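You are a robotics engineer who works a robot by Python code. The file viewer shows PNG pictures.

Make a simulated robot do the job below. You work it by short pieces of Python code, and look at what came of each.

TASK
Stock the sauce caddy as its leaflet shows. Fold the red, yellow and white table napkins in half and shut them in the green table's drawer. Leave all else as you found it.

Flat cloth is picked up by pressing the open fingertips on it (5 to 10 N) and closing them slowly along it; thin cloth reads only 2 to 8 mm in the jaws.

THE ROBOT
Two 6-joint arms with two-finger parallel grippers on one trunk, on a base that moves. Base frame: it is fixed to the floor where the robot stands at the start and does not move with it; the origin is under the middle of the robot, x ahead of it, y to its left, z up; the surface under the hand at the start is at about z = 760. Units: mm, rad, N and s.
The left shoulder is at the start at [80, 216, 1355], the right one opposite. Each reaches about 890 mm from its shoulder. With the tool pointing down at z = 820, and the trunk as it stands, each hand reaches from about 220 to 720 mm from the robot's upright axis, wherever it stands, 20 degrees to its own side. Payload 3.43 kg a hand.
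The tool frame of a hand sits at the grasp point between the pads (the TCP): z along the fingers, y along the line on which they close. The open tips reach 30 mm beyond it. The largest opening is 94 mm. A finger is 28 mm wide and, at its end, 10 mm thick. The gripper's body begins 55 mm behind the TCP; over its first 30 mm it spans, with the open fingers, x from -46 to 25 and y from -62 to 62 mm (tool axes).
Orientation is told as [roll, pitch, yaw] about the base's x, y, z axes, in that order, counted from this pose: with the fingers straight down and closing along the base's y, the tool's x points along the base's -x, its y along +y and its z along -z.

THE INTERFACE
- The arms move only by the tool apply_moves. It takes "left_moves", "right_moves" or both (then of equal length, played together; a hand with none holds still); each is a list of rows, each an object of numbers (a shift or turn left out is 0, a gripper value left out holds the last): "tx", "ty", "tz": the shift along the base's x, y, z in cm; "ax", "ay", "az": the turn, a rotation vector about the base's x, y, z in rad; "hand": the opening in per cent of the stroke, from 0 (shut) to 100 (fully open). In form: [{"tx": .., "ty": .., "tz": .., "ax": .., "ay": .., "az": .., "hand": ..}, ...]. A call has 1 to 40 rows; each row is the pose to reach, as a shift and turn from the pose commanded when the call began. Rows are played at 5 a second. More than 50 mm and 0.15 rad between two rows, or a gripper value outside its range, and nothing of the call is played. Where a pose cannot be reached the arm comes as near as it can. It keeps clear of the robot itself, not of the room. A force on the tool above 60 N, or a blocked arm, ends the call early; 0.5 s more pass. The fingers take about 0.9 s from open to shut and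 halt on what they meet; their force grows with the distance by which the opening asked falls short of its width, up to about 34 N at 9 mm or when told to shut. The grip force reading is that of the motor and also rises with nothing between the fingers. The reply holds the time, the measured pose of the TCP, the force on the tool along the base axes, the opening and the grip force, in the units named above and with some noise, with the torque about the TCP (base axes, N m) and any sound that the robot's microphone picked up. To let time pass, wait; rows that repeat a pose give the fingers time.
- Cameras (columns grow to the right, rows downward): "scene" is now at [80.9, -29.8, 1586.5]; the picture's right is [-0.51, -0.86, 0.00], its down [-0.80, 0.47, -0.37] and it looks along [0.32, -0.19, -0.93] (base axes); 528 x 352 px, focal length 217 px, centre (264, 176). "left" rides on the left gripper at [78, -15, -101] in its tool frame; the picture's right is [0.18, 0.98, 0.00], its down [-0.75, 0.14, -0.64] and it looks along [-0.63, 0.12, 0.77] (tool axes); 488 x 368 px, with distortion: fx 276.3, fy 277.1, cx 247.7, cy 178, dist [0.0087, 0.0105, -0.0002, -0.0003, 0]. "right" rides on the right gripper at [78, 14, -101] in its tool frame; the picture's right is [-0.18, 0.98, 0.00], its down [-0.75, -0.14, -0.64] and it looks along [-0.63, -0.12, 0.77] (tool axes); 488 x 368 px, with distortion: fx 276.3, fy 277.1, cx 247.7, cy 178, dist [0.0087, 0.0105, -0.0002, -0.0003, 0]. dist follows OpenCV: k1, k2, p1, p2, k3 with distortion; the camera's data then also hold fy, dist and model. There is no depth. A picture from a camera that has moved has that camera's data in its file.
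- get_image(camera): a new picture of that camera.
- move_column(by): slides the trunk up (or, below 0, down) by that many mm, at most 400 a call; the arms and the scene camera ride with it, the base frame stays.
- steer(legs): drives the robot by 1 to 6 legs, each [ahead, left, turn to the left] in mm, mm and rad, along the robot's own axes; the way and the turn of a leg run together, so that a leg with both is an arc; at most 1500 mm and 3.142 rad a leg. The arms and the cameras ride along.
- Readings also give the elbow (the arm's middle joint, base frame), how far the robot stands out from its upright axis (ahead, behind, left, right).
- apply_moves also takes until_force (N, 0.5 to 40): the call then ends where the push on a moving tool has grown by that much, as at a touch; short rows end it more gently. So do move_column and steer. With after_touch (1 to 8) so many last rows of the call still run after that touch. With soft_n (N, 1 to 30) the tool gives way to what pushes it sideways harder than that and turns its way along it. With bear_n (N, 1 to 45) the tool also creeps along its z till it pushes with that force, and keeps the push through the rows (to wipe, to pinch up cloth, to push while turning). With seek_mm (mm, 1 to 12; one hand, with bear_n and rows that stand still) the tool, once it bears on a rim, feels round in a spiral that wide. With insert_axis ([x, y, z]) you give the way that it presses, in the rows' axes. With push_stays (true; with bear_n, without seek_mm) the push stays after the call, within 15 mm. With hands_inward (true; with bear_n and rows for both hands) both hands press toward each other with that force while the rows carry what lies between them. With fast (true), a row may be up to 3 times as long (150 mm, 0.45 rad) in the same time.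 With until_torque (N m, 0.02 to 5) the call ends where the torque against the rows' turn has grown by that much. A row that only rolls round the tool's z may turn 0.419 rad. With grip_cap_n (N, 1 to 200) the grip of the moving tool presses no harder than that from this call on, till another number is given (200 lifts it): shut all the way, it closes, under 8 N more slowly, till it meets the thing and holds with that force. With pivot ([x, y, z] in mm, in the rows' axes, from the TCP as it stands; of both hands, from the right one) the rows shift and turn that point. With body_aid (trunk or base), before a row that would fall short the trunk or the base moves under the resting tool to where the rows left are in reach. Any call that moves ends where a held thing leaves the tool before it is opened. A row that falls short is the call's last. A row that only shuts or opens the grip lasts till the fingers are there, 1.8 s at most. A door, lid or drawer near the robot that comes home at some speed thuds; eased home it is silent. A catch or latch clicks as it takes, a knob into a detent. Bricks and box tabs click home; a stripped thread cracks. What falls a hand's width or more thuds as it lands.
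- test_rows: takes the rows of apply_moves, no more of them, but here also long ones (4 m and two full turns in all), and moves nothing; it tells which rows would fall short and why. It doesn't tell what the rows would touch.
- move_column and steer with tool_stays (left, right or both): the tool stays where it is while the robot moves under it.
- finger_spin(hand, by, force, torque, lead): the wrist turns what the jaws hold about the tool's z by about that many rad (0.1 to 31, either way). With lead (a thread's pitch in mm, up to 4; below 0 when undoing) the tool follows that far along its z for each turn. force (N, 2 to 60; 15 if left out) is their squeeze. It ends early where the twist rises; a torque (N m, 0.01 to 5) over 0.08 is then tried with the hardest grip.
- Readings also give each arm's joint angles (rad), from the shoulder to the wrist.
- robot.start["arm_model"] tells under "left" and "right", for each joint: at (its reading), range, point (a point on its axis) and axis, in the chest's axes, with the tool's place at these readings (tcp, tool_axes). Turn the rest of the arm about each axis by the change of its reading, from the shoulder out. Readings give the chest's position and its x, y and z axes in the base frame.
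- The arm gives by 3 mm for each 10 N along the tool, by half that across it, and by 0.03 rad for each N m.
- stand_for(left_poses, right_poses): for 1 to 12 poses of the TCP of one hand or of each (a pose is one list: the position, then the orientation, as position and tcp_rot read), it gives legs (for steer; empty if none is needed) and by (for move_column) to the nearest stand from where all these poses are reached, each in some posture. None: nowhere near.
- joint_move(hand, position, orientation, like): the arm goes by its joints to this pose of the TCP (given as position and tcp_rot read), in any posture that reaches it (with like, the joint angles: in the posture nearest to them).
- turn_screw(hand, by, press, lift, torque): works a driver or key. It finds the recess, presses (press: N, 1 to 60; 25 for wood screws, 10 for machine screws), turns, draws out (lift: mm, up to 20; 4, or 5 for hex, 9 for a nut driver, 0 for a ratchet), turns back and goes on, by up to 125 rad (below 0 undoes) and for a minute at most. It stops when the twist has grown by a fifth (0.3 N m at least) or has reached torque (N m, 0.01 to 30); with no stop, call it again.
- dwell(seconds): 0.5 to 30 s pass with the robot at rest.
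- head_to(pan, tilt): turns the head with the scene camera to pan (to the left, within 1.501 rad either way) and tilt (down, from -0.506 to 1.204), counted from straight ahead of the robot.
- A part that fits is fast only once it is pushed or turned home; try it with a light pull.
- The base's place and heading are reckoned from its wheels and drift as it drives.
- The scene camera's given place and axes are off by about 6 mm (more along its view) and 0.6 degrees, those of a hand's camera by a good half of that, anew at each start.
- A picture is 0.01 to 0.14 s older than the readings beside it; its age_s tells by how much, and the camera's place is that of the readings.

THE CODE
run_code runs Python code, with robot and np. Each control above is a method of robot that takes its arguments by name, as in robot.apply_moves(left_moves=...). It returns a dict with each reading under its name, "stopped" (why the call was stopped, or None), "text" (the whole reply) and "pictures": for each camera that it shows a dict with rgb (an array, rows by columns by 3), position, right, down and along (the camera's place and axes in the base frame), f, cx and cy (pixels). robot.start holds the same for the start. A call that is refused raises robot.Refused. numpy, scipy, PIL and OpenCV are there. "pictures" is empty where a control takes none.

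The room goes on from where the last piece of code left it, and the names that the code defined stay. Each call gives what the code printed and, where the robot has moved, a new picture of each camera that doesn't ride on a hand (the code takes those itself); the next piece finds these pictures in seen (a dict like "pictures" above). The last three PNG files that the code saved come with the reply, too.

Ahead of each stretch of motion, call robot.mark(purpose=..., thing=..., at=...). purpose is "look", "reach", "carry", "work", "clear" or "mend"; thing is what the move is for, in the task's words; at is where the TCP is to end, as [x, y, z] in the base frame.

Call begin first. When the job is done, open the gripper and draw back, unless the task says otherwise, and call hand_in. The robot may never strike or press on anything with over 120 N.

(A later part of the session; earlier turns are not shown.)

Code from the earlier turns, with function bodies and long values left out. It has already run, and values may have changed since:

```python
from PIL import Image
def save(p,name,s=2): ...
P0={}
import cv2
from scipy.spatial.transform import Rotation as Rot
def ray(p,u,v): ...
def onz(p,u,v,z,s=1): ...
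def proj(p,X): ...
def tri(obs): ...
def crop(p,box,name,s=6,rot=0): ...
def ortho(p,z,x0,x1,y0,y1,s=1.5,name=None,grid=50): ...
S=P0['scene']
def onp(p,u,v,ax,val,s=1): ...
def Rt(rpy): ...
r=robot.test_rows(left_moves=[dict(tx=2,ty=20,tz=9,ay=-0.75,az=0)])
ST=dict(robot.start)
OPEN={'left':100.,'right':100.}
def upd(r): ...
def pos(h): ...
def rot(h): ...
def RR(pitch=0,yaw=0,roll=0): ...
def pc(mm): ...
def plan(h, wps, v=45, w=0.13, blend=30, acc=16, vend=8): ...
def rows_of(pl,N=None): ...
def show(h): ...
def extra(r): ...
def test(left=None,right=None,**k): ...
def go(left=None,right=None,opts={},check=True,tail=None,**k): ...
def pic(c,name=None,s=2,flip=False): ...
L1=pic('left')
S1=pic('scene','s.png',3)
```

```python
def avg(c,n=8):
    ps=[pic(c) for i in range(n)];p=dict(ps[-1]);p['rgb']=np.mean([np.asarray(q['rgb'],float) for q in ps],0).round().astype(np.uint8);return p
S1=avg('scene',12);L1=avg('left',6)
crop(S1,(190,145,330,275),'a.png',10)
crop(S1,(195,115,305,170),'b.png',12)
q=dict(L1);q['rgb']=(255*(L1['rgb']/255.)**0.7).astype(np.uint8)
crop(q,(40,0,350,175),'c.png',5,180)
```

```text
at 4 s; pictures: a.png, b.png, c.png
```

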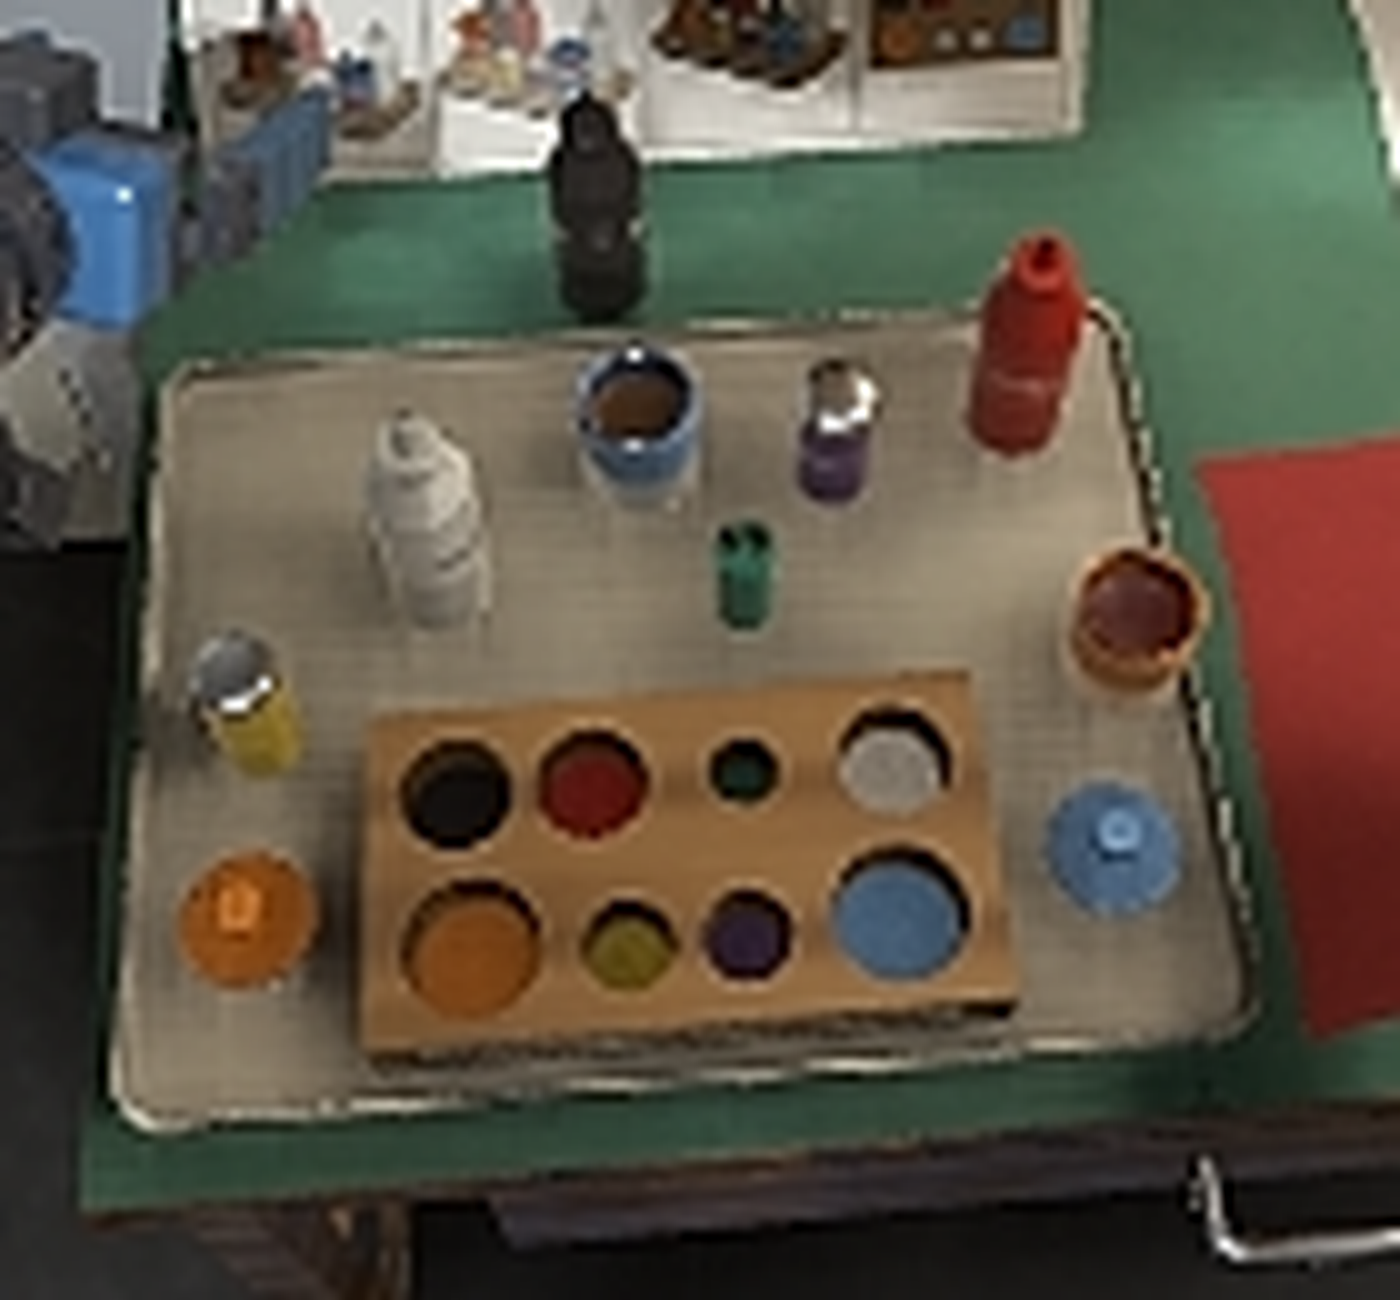

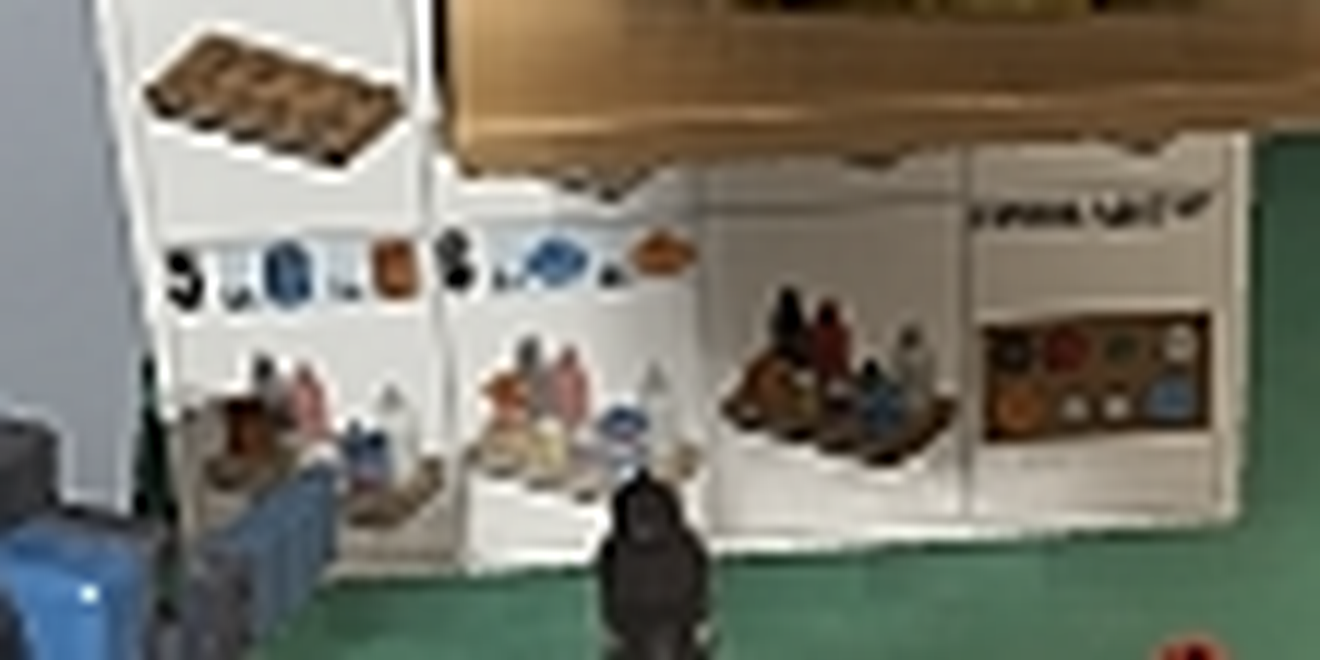

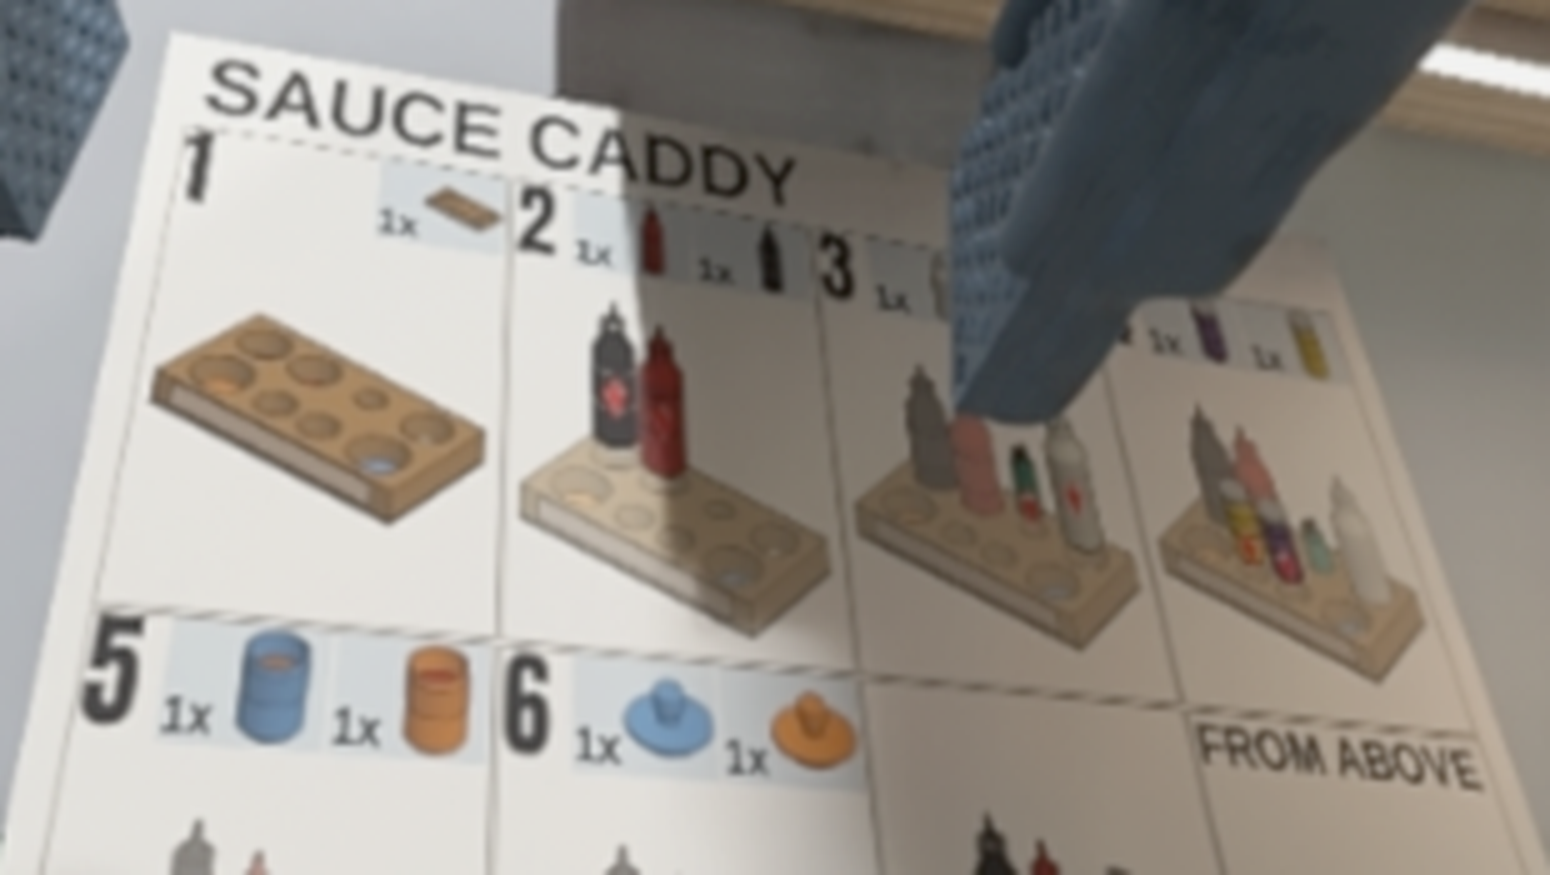

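```python
L0=P0['left']
def A(x,y): return (S1,1900+x,1450+y,10)
print('caddy far-left',tri([A(368,715),(L0,823,165,2)]))
print('caddy far-right',tri([A(970,673),(L0,166,20,2)]))
print('blue jar rim',tri([A(637,397),(L0,470,389,2)]))
print('salt top',tri([A(233,665),(L0,972,253,2)]))
print('green top',tri([A(745,550),(L0,401,228,2)]))
print('leaf TL',tri([(S1,600,291,3),(L1,1464-516,1104-599,3)]))
print('shelf back L',tri([(S1,695,207,3),(L1,1464-757,1104-559,3)]))
for n,(x,y) in dict(black=(457,795),red=(593,783),green=(745,770),white=(894,760),orange=(472,948),yellow=(630,943),purple=(748,935),blue=(901,912),c1=(368,715),c2=(970,673),c3=(1018,997),c4=(362,1050)).items():
    print('well',n,onz(S1,1900+x,1450+y,785,10))
for n,(x,y) in dict(black=(603,283),red=(1012,417),green=(745,605),white=(440,588),orange=(1117,670),yellow=(265,745),purple=(831,472),blue=(641,468),olid=(248,920),blid=(1113,850)).items():
    print('base',n,onz(S1,1900+x,1450+y,762,10))
for n,(u,v) in dict(FL=(700,378),FR=(1421,330),BL=(695,207),BR=(1287,180)).items(): print(n,onz(S1,u,v,1105,3))
ortho(S1,760,150,950,-850,300,1.3,'o.png')
crop(L0,(0,0,488,240),'l.png',3)
```

```text
caddy far-left (array([439.72, 105.85, 801.42]), [1.7, 1.7])
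caddy far-right (array([ 435.83, -130.51,  798.1 ]), [0.8, 0.8])
blue jar rim (array([572.04,  -8.64, 805.7 ]), [0.2, 0.2])
salt top (array([450.64, 152.14, 834.74]), [1.9, 1.9])
green top (array([506.98, -49.98, 778.63]), [2.5, 2.5])
leaf TL (array([ 886.15,  181.68, 1021.33]), [0.6, 0.6])
shelf back L (array([ 973.89,   37.53, 1079.23]), [4.2, 4.2])
well black [411.6  74.4 785. ]
well red [411.15  21.24 785.  ]
well green [410.47 -38.54 785.  ]
well white [408.67 -97.38 785.  ]
well orange [351.13  70.54 785.  ]
well yellow [347.04  11.35 785.  ]
well purple [345.58 -33.12 785.  ]
well blue [348.46 -91.71 785.  ]
well c1 [448.43 108.74 785.  ]
well c2 [ 442.1  -132.94  785.  ]
well c3 [ 312.53 -130.47  785.  ]
well c4 [317.72 111.87 785.  ]
base black [660.62   2.24 762.  ]
base red [ 570.9  -174.23  762.  ]
base green [491.76 -46.76 762.  ]
base white [512.61  81.21 762.  ]
base orange [ 446.88 -197.4   762.  ]
base yellow [449.39 153.81 762.  ]
base purple [551.41 -90.68 762.  ]
base blue [561.76  -7.98 762.  ]
base olid [377.82 159.07 762.  ]
base blid [ 371.53 -181.06  762.  ]
FL [ 617.1    39.88 1105.  ]
FR [ 611.16 -767.26 1105.  ]
BL [ 934.18   38.99 1105.  ]
BR [ 917.18 -772.64 1105.  ]
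at 4 s; pictures: o.png, l.png
```

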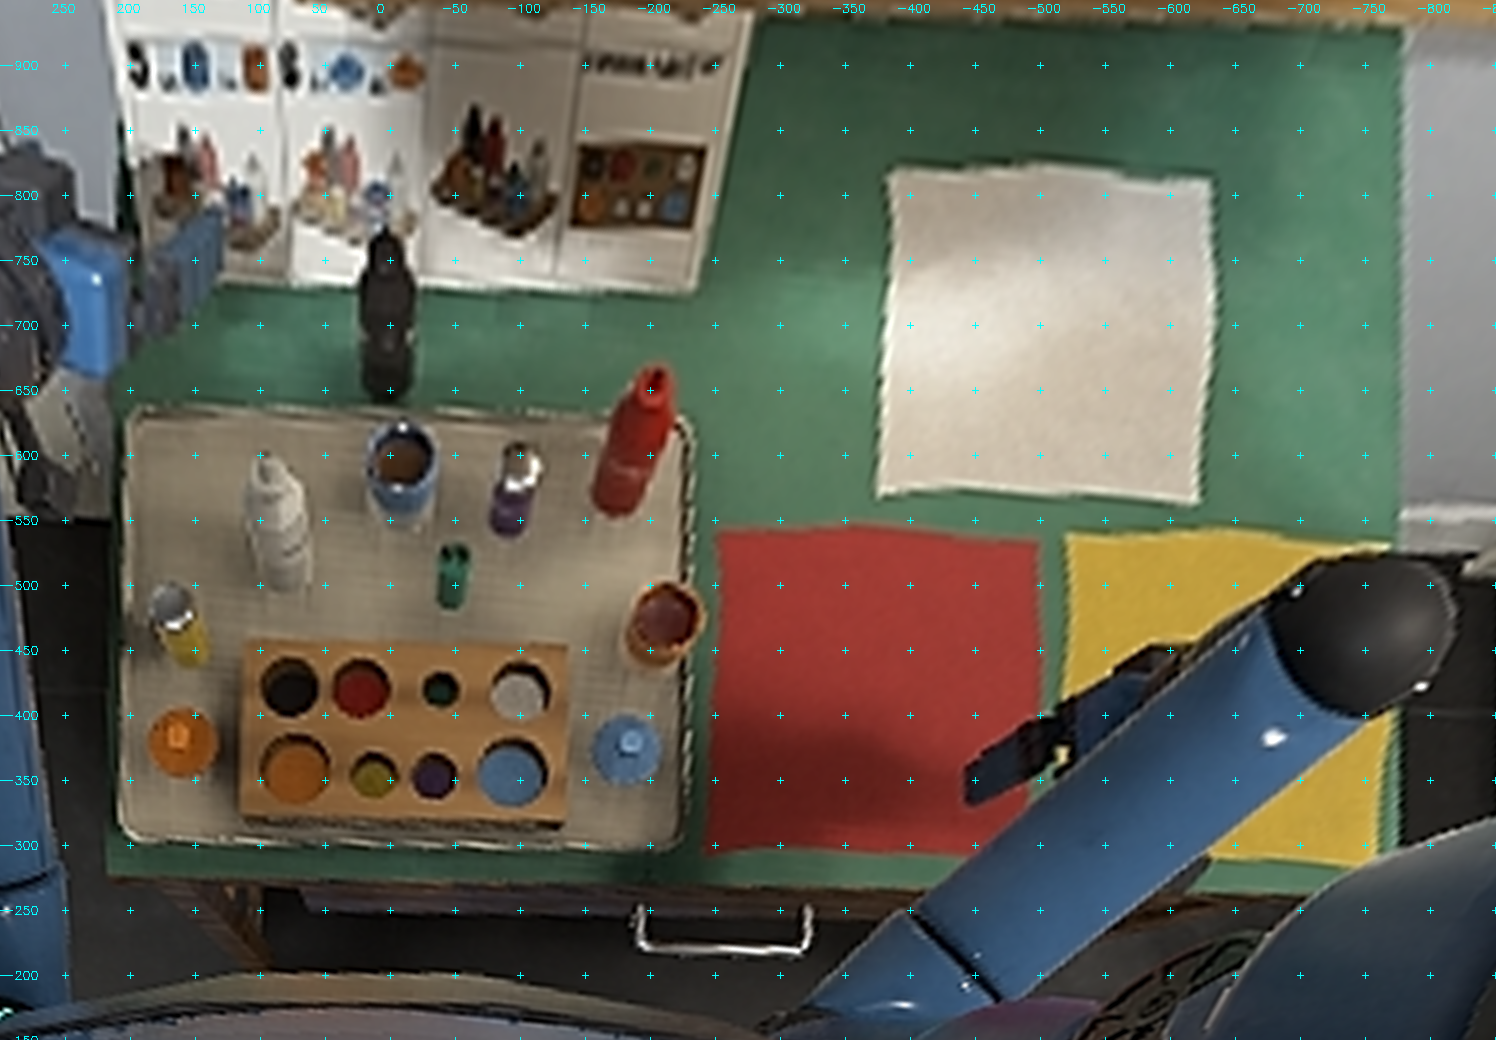

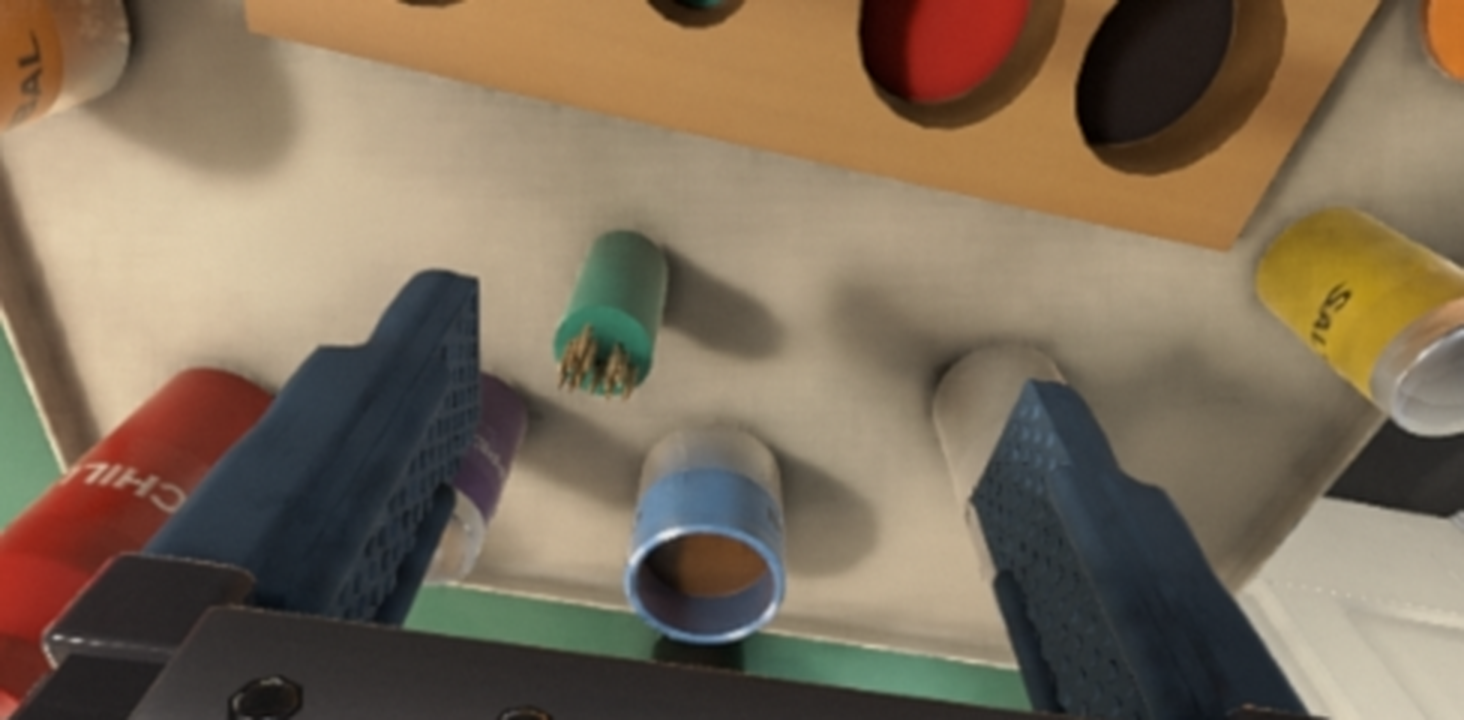

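```python
R0=avg('right',10)
def gam(p,g=0.55):
    q=dict(p);q['rgb']=(255*(np.asarray(p['rgb'])/255.)**g).astype(np.uint8);return q
crop(gam(R0),(0,80,488,350),'r.png',3)
crop(gam(L0),(0,80,488,350),'l.png',3)
crop(gam(L1),(0,80,488,350),'l1.png',3)
for n,(x,y),b in [('red',(1045,238),571),('black',(588,92),660),('white',(403,410),512),('salt',(233,665),449),('pep',(841,392),551),('green',(745,550),492),('blue',(637,397),562),('orange',(1138,605),447)]:
    print(n,onp(S1,1900+x,1450+y,0,b,10))
for z in (780,790,800):
    print(z,'black well',onz(L0,1076,100,z,3),onz(L0,1286,20,z,3),onz(L0,1140,175,z,3),'corners',onz(L0,1230,250,z,3),onz(L0,248,31,z,3))
```

```text
red [ 571.   -172.59  902.01]
black [660.     0.6  903.79]
white [512.    76.97 912.56]
salt [449.   150.79 842.81]
pep [551.   -92.43 831.17]
green [492.   -46.78 813.32]
blue [562.    -8.78 822.81]
orange [ 447.   -196.49  825.11]
780 black well [417.08  59.74 780.  ] [392.95 100.52 780.  ] [430.63  83.99 780.  ] corners [444.55 118.11 780.  ] [ 439.74 -138.86  780.  ]
790 black well [415.62  55.76 790.  ] [392.54  94.76 790.  ] [428.57  78.95 790.  ] corners [441.88 111.57 790.  ] [ 437.28 -134.12  790.  ]
800 black well [414.15  51.78 800.  ] [392.13  88.99 800.  ] [426.51  73.91 800.  ] corners [439.21 105.04 800.  ] [ 434.82 -129.39  800.  ]
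at 4 s; pictures: r.png, l.png, l1.png
```

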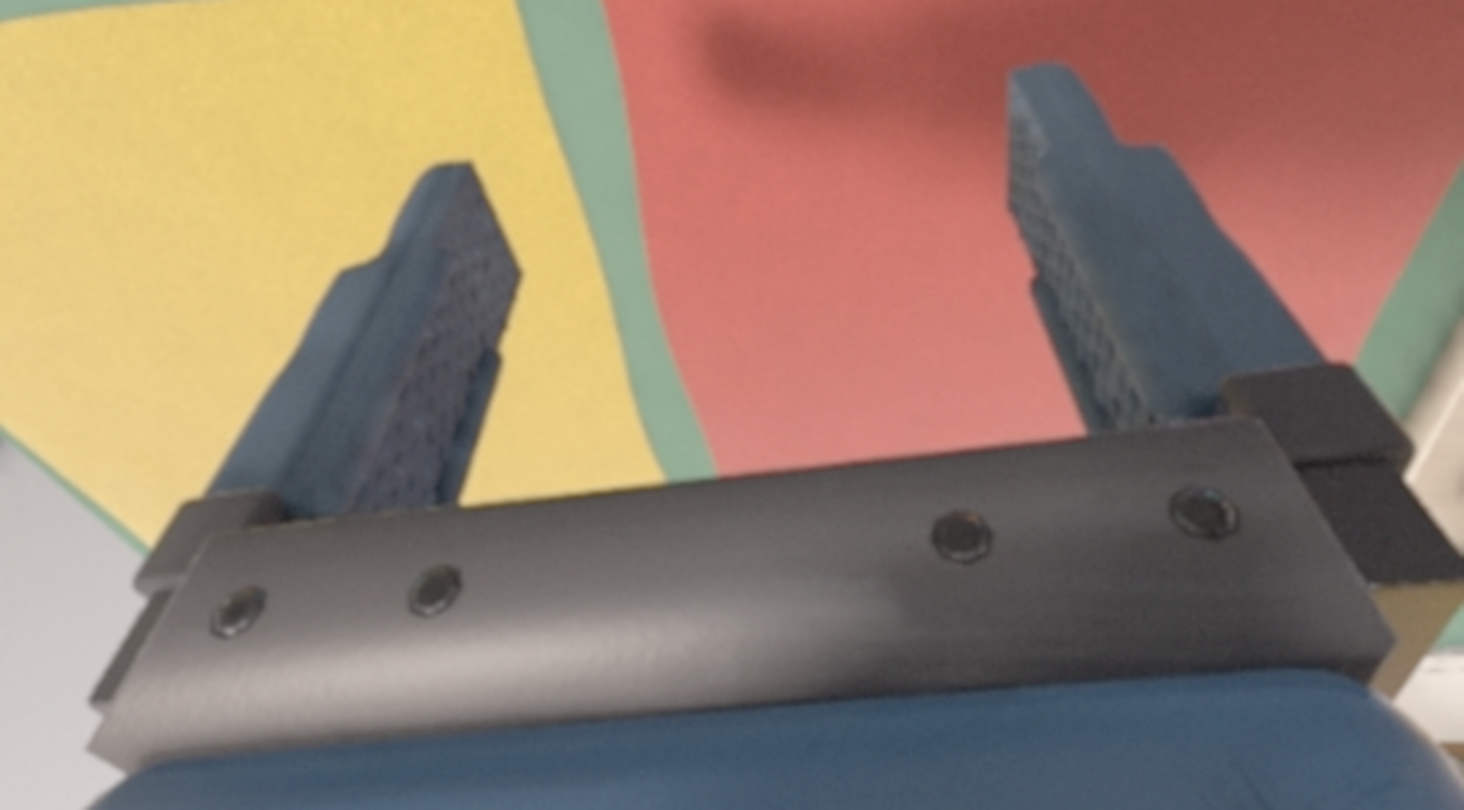

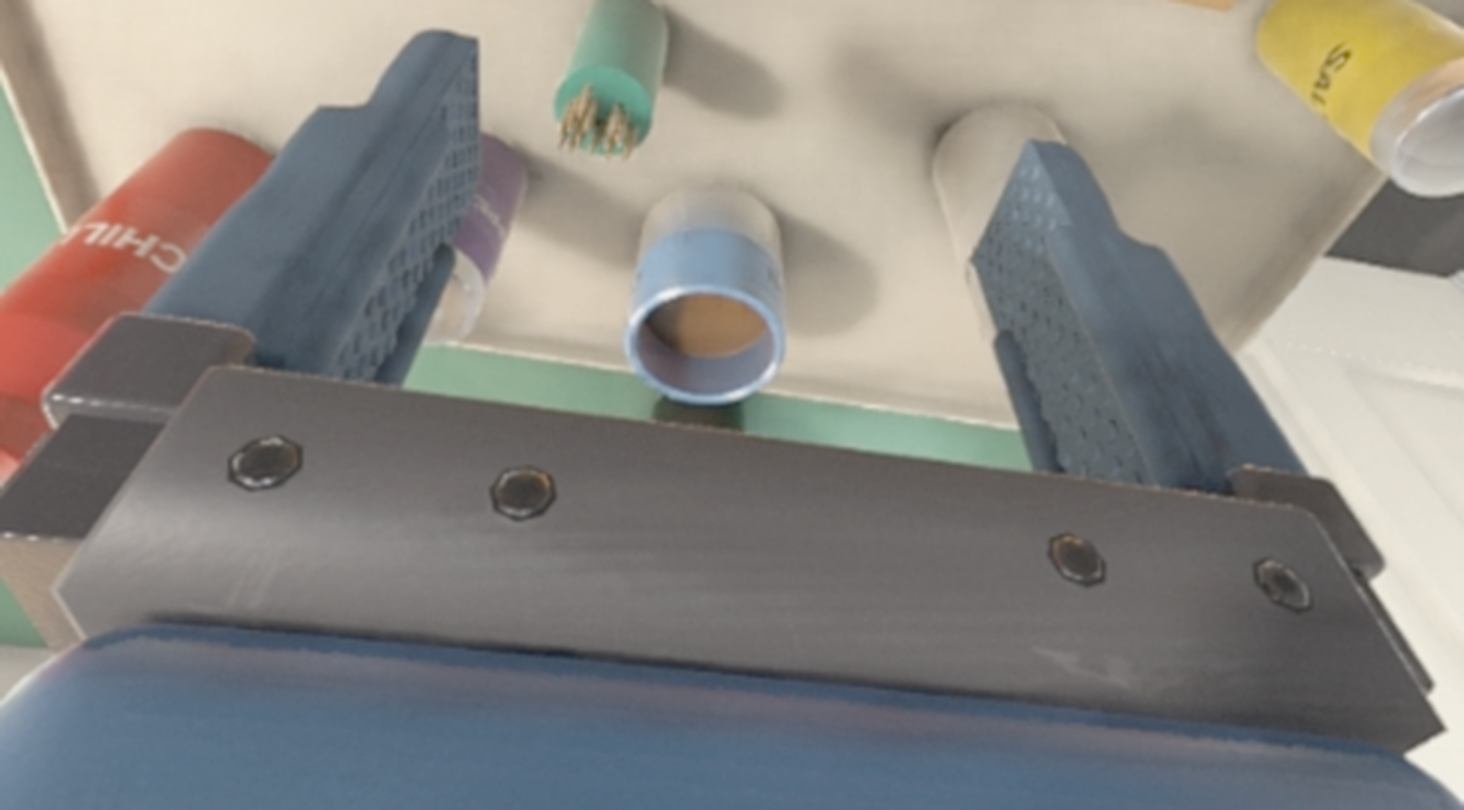

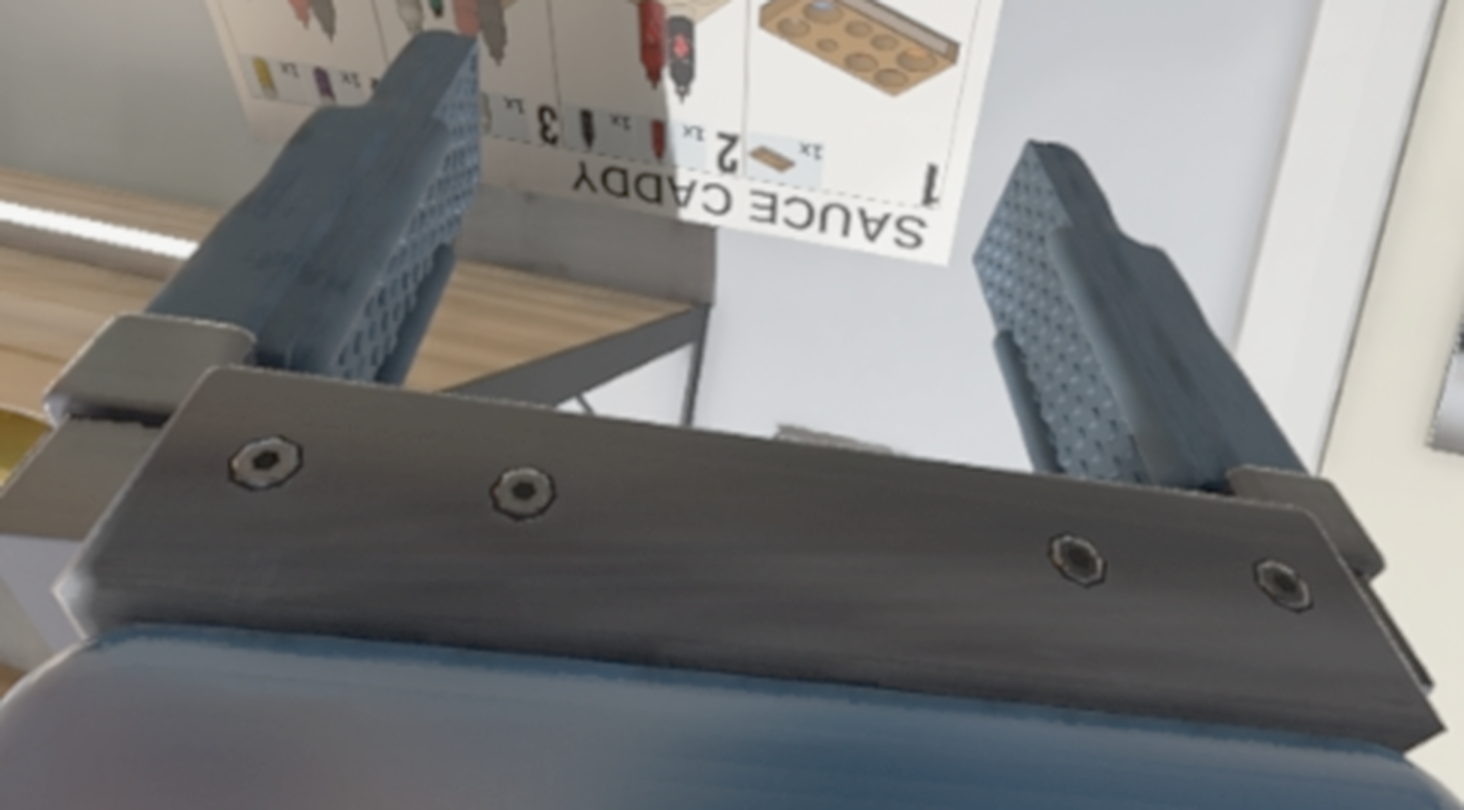

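```python
from scipy.optimize import least_squares
FL=np.diag([-1.,1,-1])
def mount(p,h,st):
    Rw=Rot.from_euler('xyz',st[h+'_tcp_rot']).as_matrix()@FL
    return Rw.T@(np.array(p['position'])-np.array(st[h+'_position'])), Rw.T@np.array([p['right'],p['down'],p['along']]).T
MT={'left':mount(L0,'left',robot.start),'right':mount(P0['right'],'right',robot.start)}
print(MT)
FO={'left':dict(sa=[(266,461),(1282,584)],sb=[(524,491),(1077,559)],tp=[(477,39),(1031,140)],tm=[(481,176),(973,259)],c=[(212,367),(1308,509)],d=[(53,592),(1446,729)]),
    'right':dict(sa=[(237,611),(1205,513)],sb=[(435,589),(962,536)],tp=[(470,162),(1008,73)],tm=[(522,273),(1008,207)],c=[(210,536),(1258,418)],d=[(86,748),(1396,640)])}
def camt(h,c):
    t,R=MT[h];R2=R@Rot.from_rotvec(c[3:]).as_matrix()
    return dict(L0,position=t+c[:3],right=R2[:,0],down=R2[:,1],along=R2[:,2])
def fres(cl,cr,g):
    G=dict(sa=[g[0],g[1],g[2]],sb=[g[0],g[3],g[2]],tp=[g[4],47+g[12],g[5]],tm=[-g[4],47+g[12],g[5]],c=[g[6],g[7],g[8]],d=[g[9],g[10],g[11]])
    r=[]
    for h,c in(('left',cl),('right',cr)):
        p=camt(h,c)
        for k,X in G.items():
            for sg,uv in zip((-1,1),FO[h][k]):
                w={'sa':.4,'sb':.4,'tp':.6,'tm':.8}.get(k,1.2)
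                r+=list((proj(p,[X[0],sg*X[1],X[2]])[0]-(np.array(uv)/3+[-.5,79.5]))/w)
        r+=list(c[:3]/2.0)+list(c[3:]/0.005)
    r+=[(g[5]-30)/1.0,(g[0]-25)/2,g[12]/.4]
    return np.array(r)
g0=np.array([25,42,-60,22,12,30,25,50,-55,25,50,-75,0.])
s=least_squares(lambda x:fres(x[:6],x[6:12],x[12:]),np.r_[np.zeros(12),g0])
print(s.x[:3],s.x[3:6]*1e3,s.x[6:9],s.x[9:12]*1e3,s.x[12:]);print(s.fun)
print(np.sqrt(np.diag(np.linalg.inv(s.jac.T@s.jac)))[:12]*np.tile([1,1,1,1e3,1e3,1e3],2))
CAL={'left':s.x[:6],'right':s.x[6:12]};GG=s.x[12:]
p=camt('right',CAL['right'])
for uv in [(1060,63),(1117,143),(1165,150),(1222,232),(1327,362),(1350,365),(1412,445)]:
    print(uv,onp(p,uv[0],uv[1]+240,0,14,3))
```

```text
{'left': (array([  77.4 ,  -13.7 , -100.77]), array([[ 0.18, -0.75, -0.63],
       [ 0.98,  0.14,  0.12],
       [ 0.  , -0.64,  0.77]])), 'right': (array([  77.4 ,   15.7 , -101.15]), array([[-0.18, -0.75, -0.63],
       [ 0.98, -0.14, -0.12],
       [ 0.  , -0.64,  0.77]]))}
[-2.72 -1.35  1.02] [-0.37  2.17 -7.99] [ 2.69 -0.79  1.33] [ 0.09  3.07 -6.06] [ 23.06  39.13 -62.71  21.46  13.21  29.41  22.31  46.87 -54.03  22.39
  46.68 -72.78   0.28]
[-0.13  0.51  0.45 -0.16 -0.29  0.6  -0.16 -0.66  0.9  -0.12 -0.73 -0.1
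 -0.24  0.54  0.56 -0.37 -0.04 -0.39 -0.09  0.36  0.35 -0.77 -0.32  0.05
 -1.36 -0.68  0.51 -0.07  0.43 -1.6   0.12 -0.29 -0.36 -0.61 -0.03  0.51
 -0.09  0.01  0.3  -0.3   1.2   0.16 -0.    1.07 -0.58 -0.8  -0.02  0.1
 -0.09 -0.   -0.24  0.64  0.34  0.24  1.34 -0.4   0.66  0.02  0.61 -1.21
 -0.59 -0.97  0.69]
[0.67 0.38 1.03 3.47 2.58 1.37 0.69 0.39 1.03 3.53 2.59 1.49]
(1060, 63) [14.   55.02 28.37]
(1117, 143) [14.   55.37  2.32]
(1165, 150) [14.   60.44 -1.17]
(1222, 232) [ 14.    59.87 -19.95]
(1327, 362) [ 14.    60.38 -41.69]
(1350, 365) [ 14.    62.06 -42.4 ]
(1412, 445) [ 14.    61.89 -52.18]
at 4 s; pictures: none, as the robot has not moved
```

```python
from scipy.ndimage import map_coordinates, gaussian_filter
def fix(p,h):
    c=CAL[h];R=np.array([p['right'],p['down'],p['along']]).T;U,_,Vt=np.linalg.svd(R);R=U@Vt
    R2=R@Rot.from_rotvec(c[3:]).as_matrix()
    return dict(p,position=np.array(p['position'])+R@MT[h][1].T@c[:3],right=R2[:,0],down=R2[:,1],along=R2[:,2],raw=p,hand=h)
def hp(h,n=5):
    ps=[pic(h) for i in range(n)];p=dict(ps[-1]);p['rgb']=np.mean([np.asarray(q['rgb'],float) for q in ps],0).round().astype(np.uint8)
    for k in('position','right','down','along'): p[k]=np.mean([q[k] for q in ps],0)
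    q=fix(p,h);q['tcp']=pos(h);q['rot']=rot(h);return q
def circ(x,y,z,r,a0=0,a1=360,n=48):
    a=np.radians(np.linspace(a0,a1,n));return np.c_[x+r*np.cos(a),y+r*np.sin(a),np.full(n,z)]
def sil(p,x,y,r,z0,z1,side,n=16):
    o=np.array(p['position'])[:2];d=o-[x,y];a=np.arctan2(d[1],d[0])+side*np.arccos(r/np.linalg.norm(d))
    return np.c_[np.full(n,x+r*np.cos(a)),np.full(n,y+r*np.sin(a)),np.linspace(z0,z1,n)]
def seg(a,b,n=16): return np.linspace(np.array(a,float),np.array(b,float),n)
def draw(p,curves,name,s=3,box=None,g=0.8,pts=None):
    im=np.array(Image.fromarray(gam(p,g)['rgb']).resize((p['rgb'].shape[1]*s,p['rgb'].shape[0]*s),Image.BICUBIC))
    for c in curves:
        uv=(proj(p,c)+.5)*s-.5
        if np.abs(uv).max()<1e5: cv2.polylines(im,[(uv*16).astype(np.int32)],False,(0,255,255),1,cv2.LINE_AA,4)
    if pts is not None:
        for q in pts: cv2.circle(im,tuple(int(v) for v in (q+.5)*s-.5),1,(255,0,255),-1)
    im=Image.fromarray(im)
    if box: im=im.crop([b*s for b in box])
    im.save(name)
def edges(p,C,k,thr=4):
    if 'sm' not in p: p['sm']=gaussian_filter(255*(np.asarray(p['rgb'],float)/255)**0.8,(0.6,0.6,0))
    uv=proj(p,C);t=np.gradient(uv,axis=0);t/=np.linalg.norm(t,axis=1)[:,None]+1e-9;n=np.c_[-t[:,1],t[:,0]]
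    o=np.arange(-k-1,k+1.01,.25);Q=uv[:,None]+n[:,None]*o[None,:,None]
    I=np.stack([map_coordinates(p['sm'][...,c],[Q[...,1],Q[...,0]],order=1,mode='nearest') for c in range(3)],-1)
    G=np.linalg.norm(I[:,8:]-I[:,:-8],axis=2)/2;oo=o[4:-4];j=(G*np.exp(-.5*(oo/(1.2*k))**2)).argmax(1);i=np.arange(len(uv))
    H,W=p['rgb'].shape[:2];ok=(G[i,j]>thr)&(j>0)&(j<len(oo)-1)&(uv[:,0]>2)&(uv[:,0]<W-3)&(uv[:,1]>2)&(uv[:,1]<H-3)
    return uv+n*oo[j][:,None],n,ok
def fit(model,x0,sig,ks=(8,5,3,2),thr=4,verbose=True):
    x0=np.array(x0,float);x=x0.copy();sig=np.array(sig,float)
    for k in ks:
        E=[edges(p,C,k,thr) for p,C in model(x)]
        f=lambda x:np.concatenate([((proj(p,C)-e)*n).sum(1)[ok] for (p,C),(e,n,ok) in zip(model(x),E)]+[(x-x0)/sig*.5])
        s=least_squares(f,x,loss='soft_l1',f_scale=.5);x=s.x
    if verbose: print('fit',x,'n',len(s.fun),'med res',np.median(np.abs(s.fun)).round(2))
    return x
L0c=fix(L0,'left');L1c=fix(L1,'left')
robot.mark(purpose='reach',thing='red sauce bottle',at=[571,-173,857])
go(right=[([420,-350,925],RR(-0.2,0.5),pc(85)),([520,-238,915],RR(-0.3,0.9),pc(74))],blend=80)
R1=hp('right')
print(mount(R1['raw'],'right',ST))
draw(R1,[circ(571,-173,762,20),circ(571,-173,862,20),circ(571,-173,902,2),circ(551,-91,762,14),circ(551,-91,834,14),circ(492,-47,762,11),circ(492,-47,813,11),circ(562,-8,823,24),circ(447,-197,823,24)],'r.png')
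```

```text
right pos [519.4, -237.6, 915.2] rot [0.0, -0.304, 0.904] F [-1.7, 0.8, -0.3] open 74.2 grip 0.2 t 6.4
  >> None | right joints allow a turn about the tool's z of: [3.84, -1.92]
(array([  76.56,   14.88, -101.16]), array([[-0.18, -0.75, -0.63],
       [ 0.98, -0.14, -0.12],
       [-0.  , -0.64,  0.77]]))
at 6 s; pictures: scene, r.png
```

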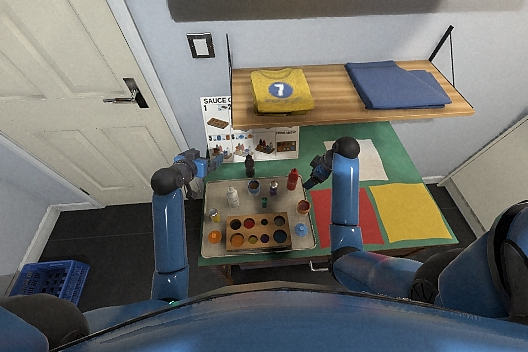

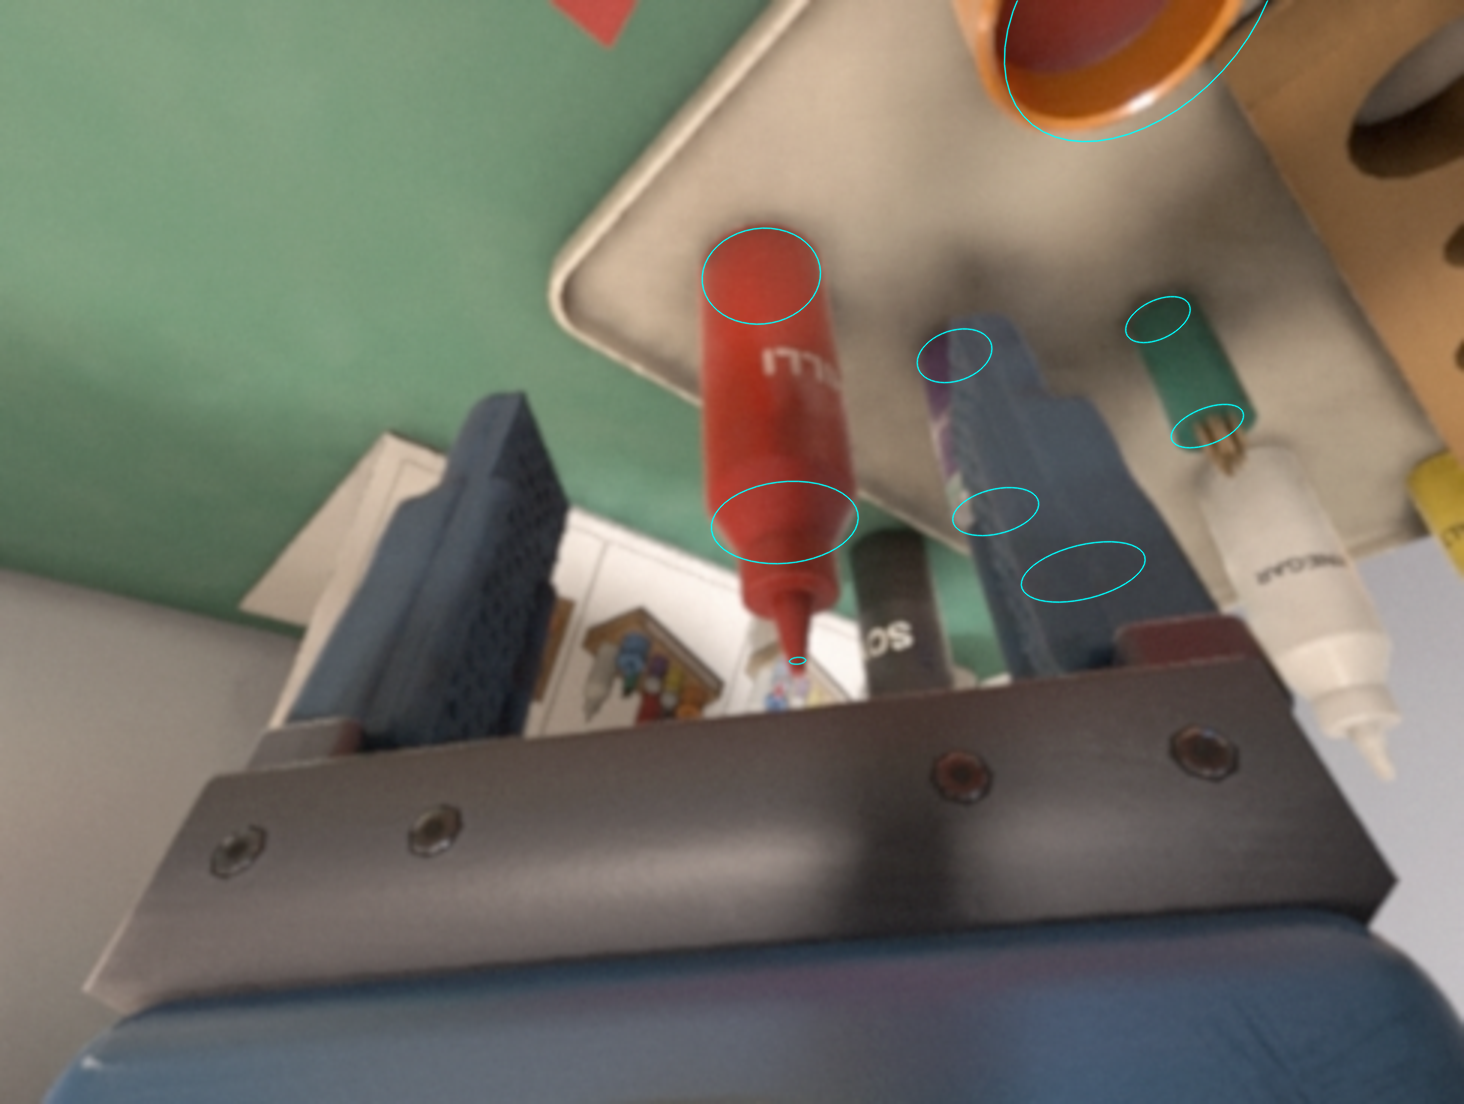

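```python
r=robot.get_image(camera='right');print([k for k in r]);print(r['text'])
print(mount(L1,'left',ST)[0],mount(pic('left'),'left',ST)[0],mount(pic('right'),'right',ST)[0])
for i in range(4): print(pic('right')['position'])
print('green top',tri([(R1,1222,420,3),(L0c,401,228,2)]))
print('tray corner etc: red tip',tri([(R1,797,672,3),A(1045,238)]))
print('white tip',tri([(R1,1386,777,3),A(403,410)]))
def mred(x):
    X,Y,r,z=x;o=np.array(R1['position']);a=np.degrees(np.arctan2(o[1]-Y,o[0]-X))
    o=np.array(L0c['position']);b=np.degrees(np.arctan2(o[1]-Y,o[0]-X))
    return [(R1,sil(R1,X,Y,r,770,845,1)),(R1,sil(R1,X,Y,r,770,845,-1)),(R1,circ(X,Y,z,r,a-60,a+60,16)),(L0c,sil(L0c,X,Y,r,770,835,1)),(L0c,circ(X,Y,z,r,b-10,b+70,12))]
x=fit(mred,[571,-173,20,762],[10,10,3,6])
draw(L0c,[C for p,C in mred(x) if p is L0c],'l.png',3,(0,0,488,240))
draw(R1,[C for p,C in mred(x) if p is R1]+[circ(x[0],x[1],z,r) for z,r in((852,x[2]),(870,11),(883,11),(905,1.5))],'r.png',4,(180,40,360,240))
```

```text
['stopped', 'text', 'taken', 'pictures']
taken
[  77.93  -13.82 -100.88] [  77.83  -13.91 -100.91] [  76.56   14.88 -101.16]
[ 443.8 -309.6  988.8]
[ 443.8 -309.6  988.8]
[ 443.8 -309.6  988.8]
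[ 443.8 -309.6  988.8]
green top (array([487.23, -49.34, 815.43]), [0.6, 0.6])
tray corner etc: red tip (array([ 570.68, -172.56,  904.28]), [1.1, 1.1])
white tip (array([512.97,  77.73, 905.93]), [2.6, 2.6])
fit [ 568.57 -175.66   19.96  764.34] n 80 med res 0.25
at 6 s; pictures: l.png, r.png
```

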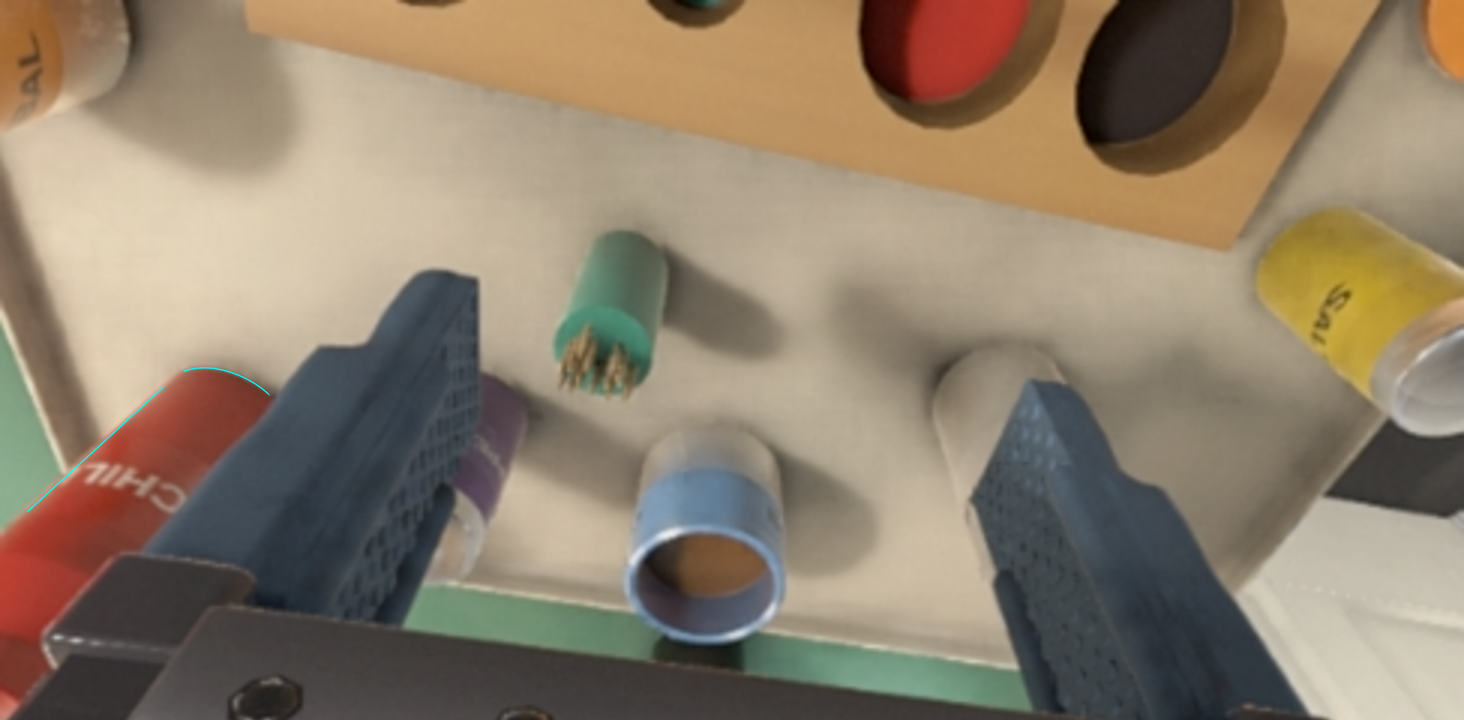

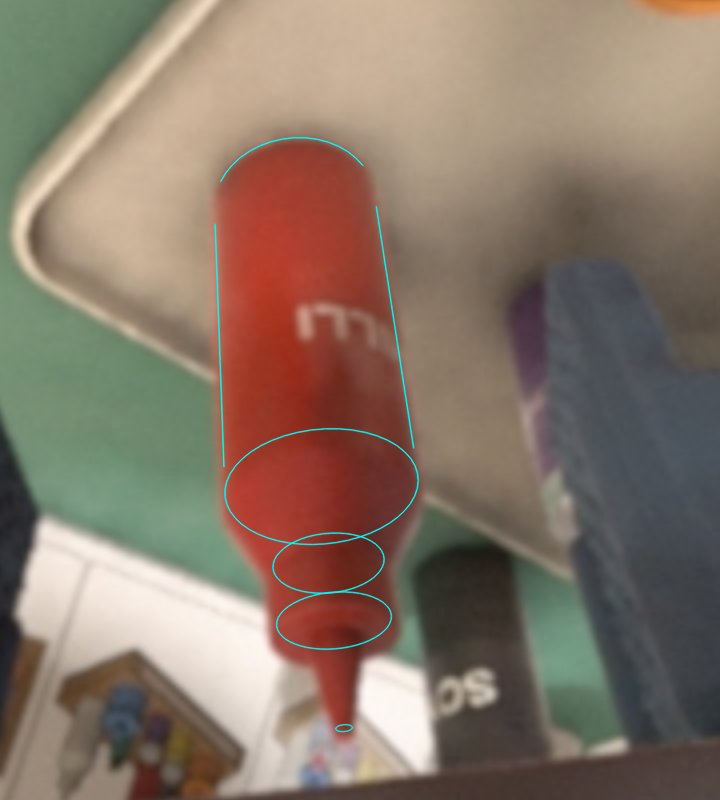

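```python
for h,t in (('left',[77.7,-14.2,-100.9]),('right',[77.4,14.7,-101.1])):
    CAL[h]=CAL[h].copy();CAL[h][:3]+=MT[h][0]-np.array(t);MT[h]=(np.array(t),MT[h][1])
def refix(p):
    q=fix(p['raw'],p['hand'])
    for k in('tcp','rot'):
        if k in p:q[k]=p[k]
    return q
R1=refix(R1);L0c=refix(L0c);L1c=refix(L1c)
x=fit(mred,[569,-175,20,764],[10,10,3,6])
go(right=[([x[0]-8,x[1]-10,868],RR(-0.3,0.9),pc(64)),([x[0],x[1],860],RR(-0.3,0.9),pc(56))],v=30,tail=0,opts=dict(grip_cap_n=16))
R2=hp('right');RED0=(x.copy(),pos('right'))
draw(R2,[circ(x[0],x[1],z,r) for z,r in((764,20),(858,20),(885,12.5))],'r.png',2)
```

```text
fit [ 568.32 -174.64   19.99  764.29] n 80 med res 0.26
right pos [569.0, -174.5, 860.0] rot [0.0, -0.295, 0.897] F [-1.0, -1.5, -0.4] open 42.6 grip 16.5 t 9.1
  >> None | right joints allow a turn about the tool's z of: [3.84, -2.094]
at 9 s; pictures: scene, r.png
```

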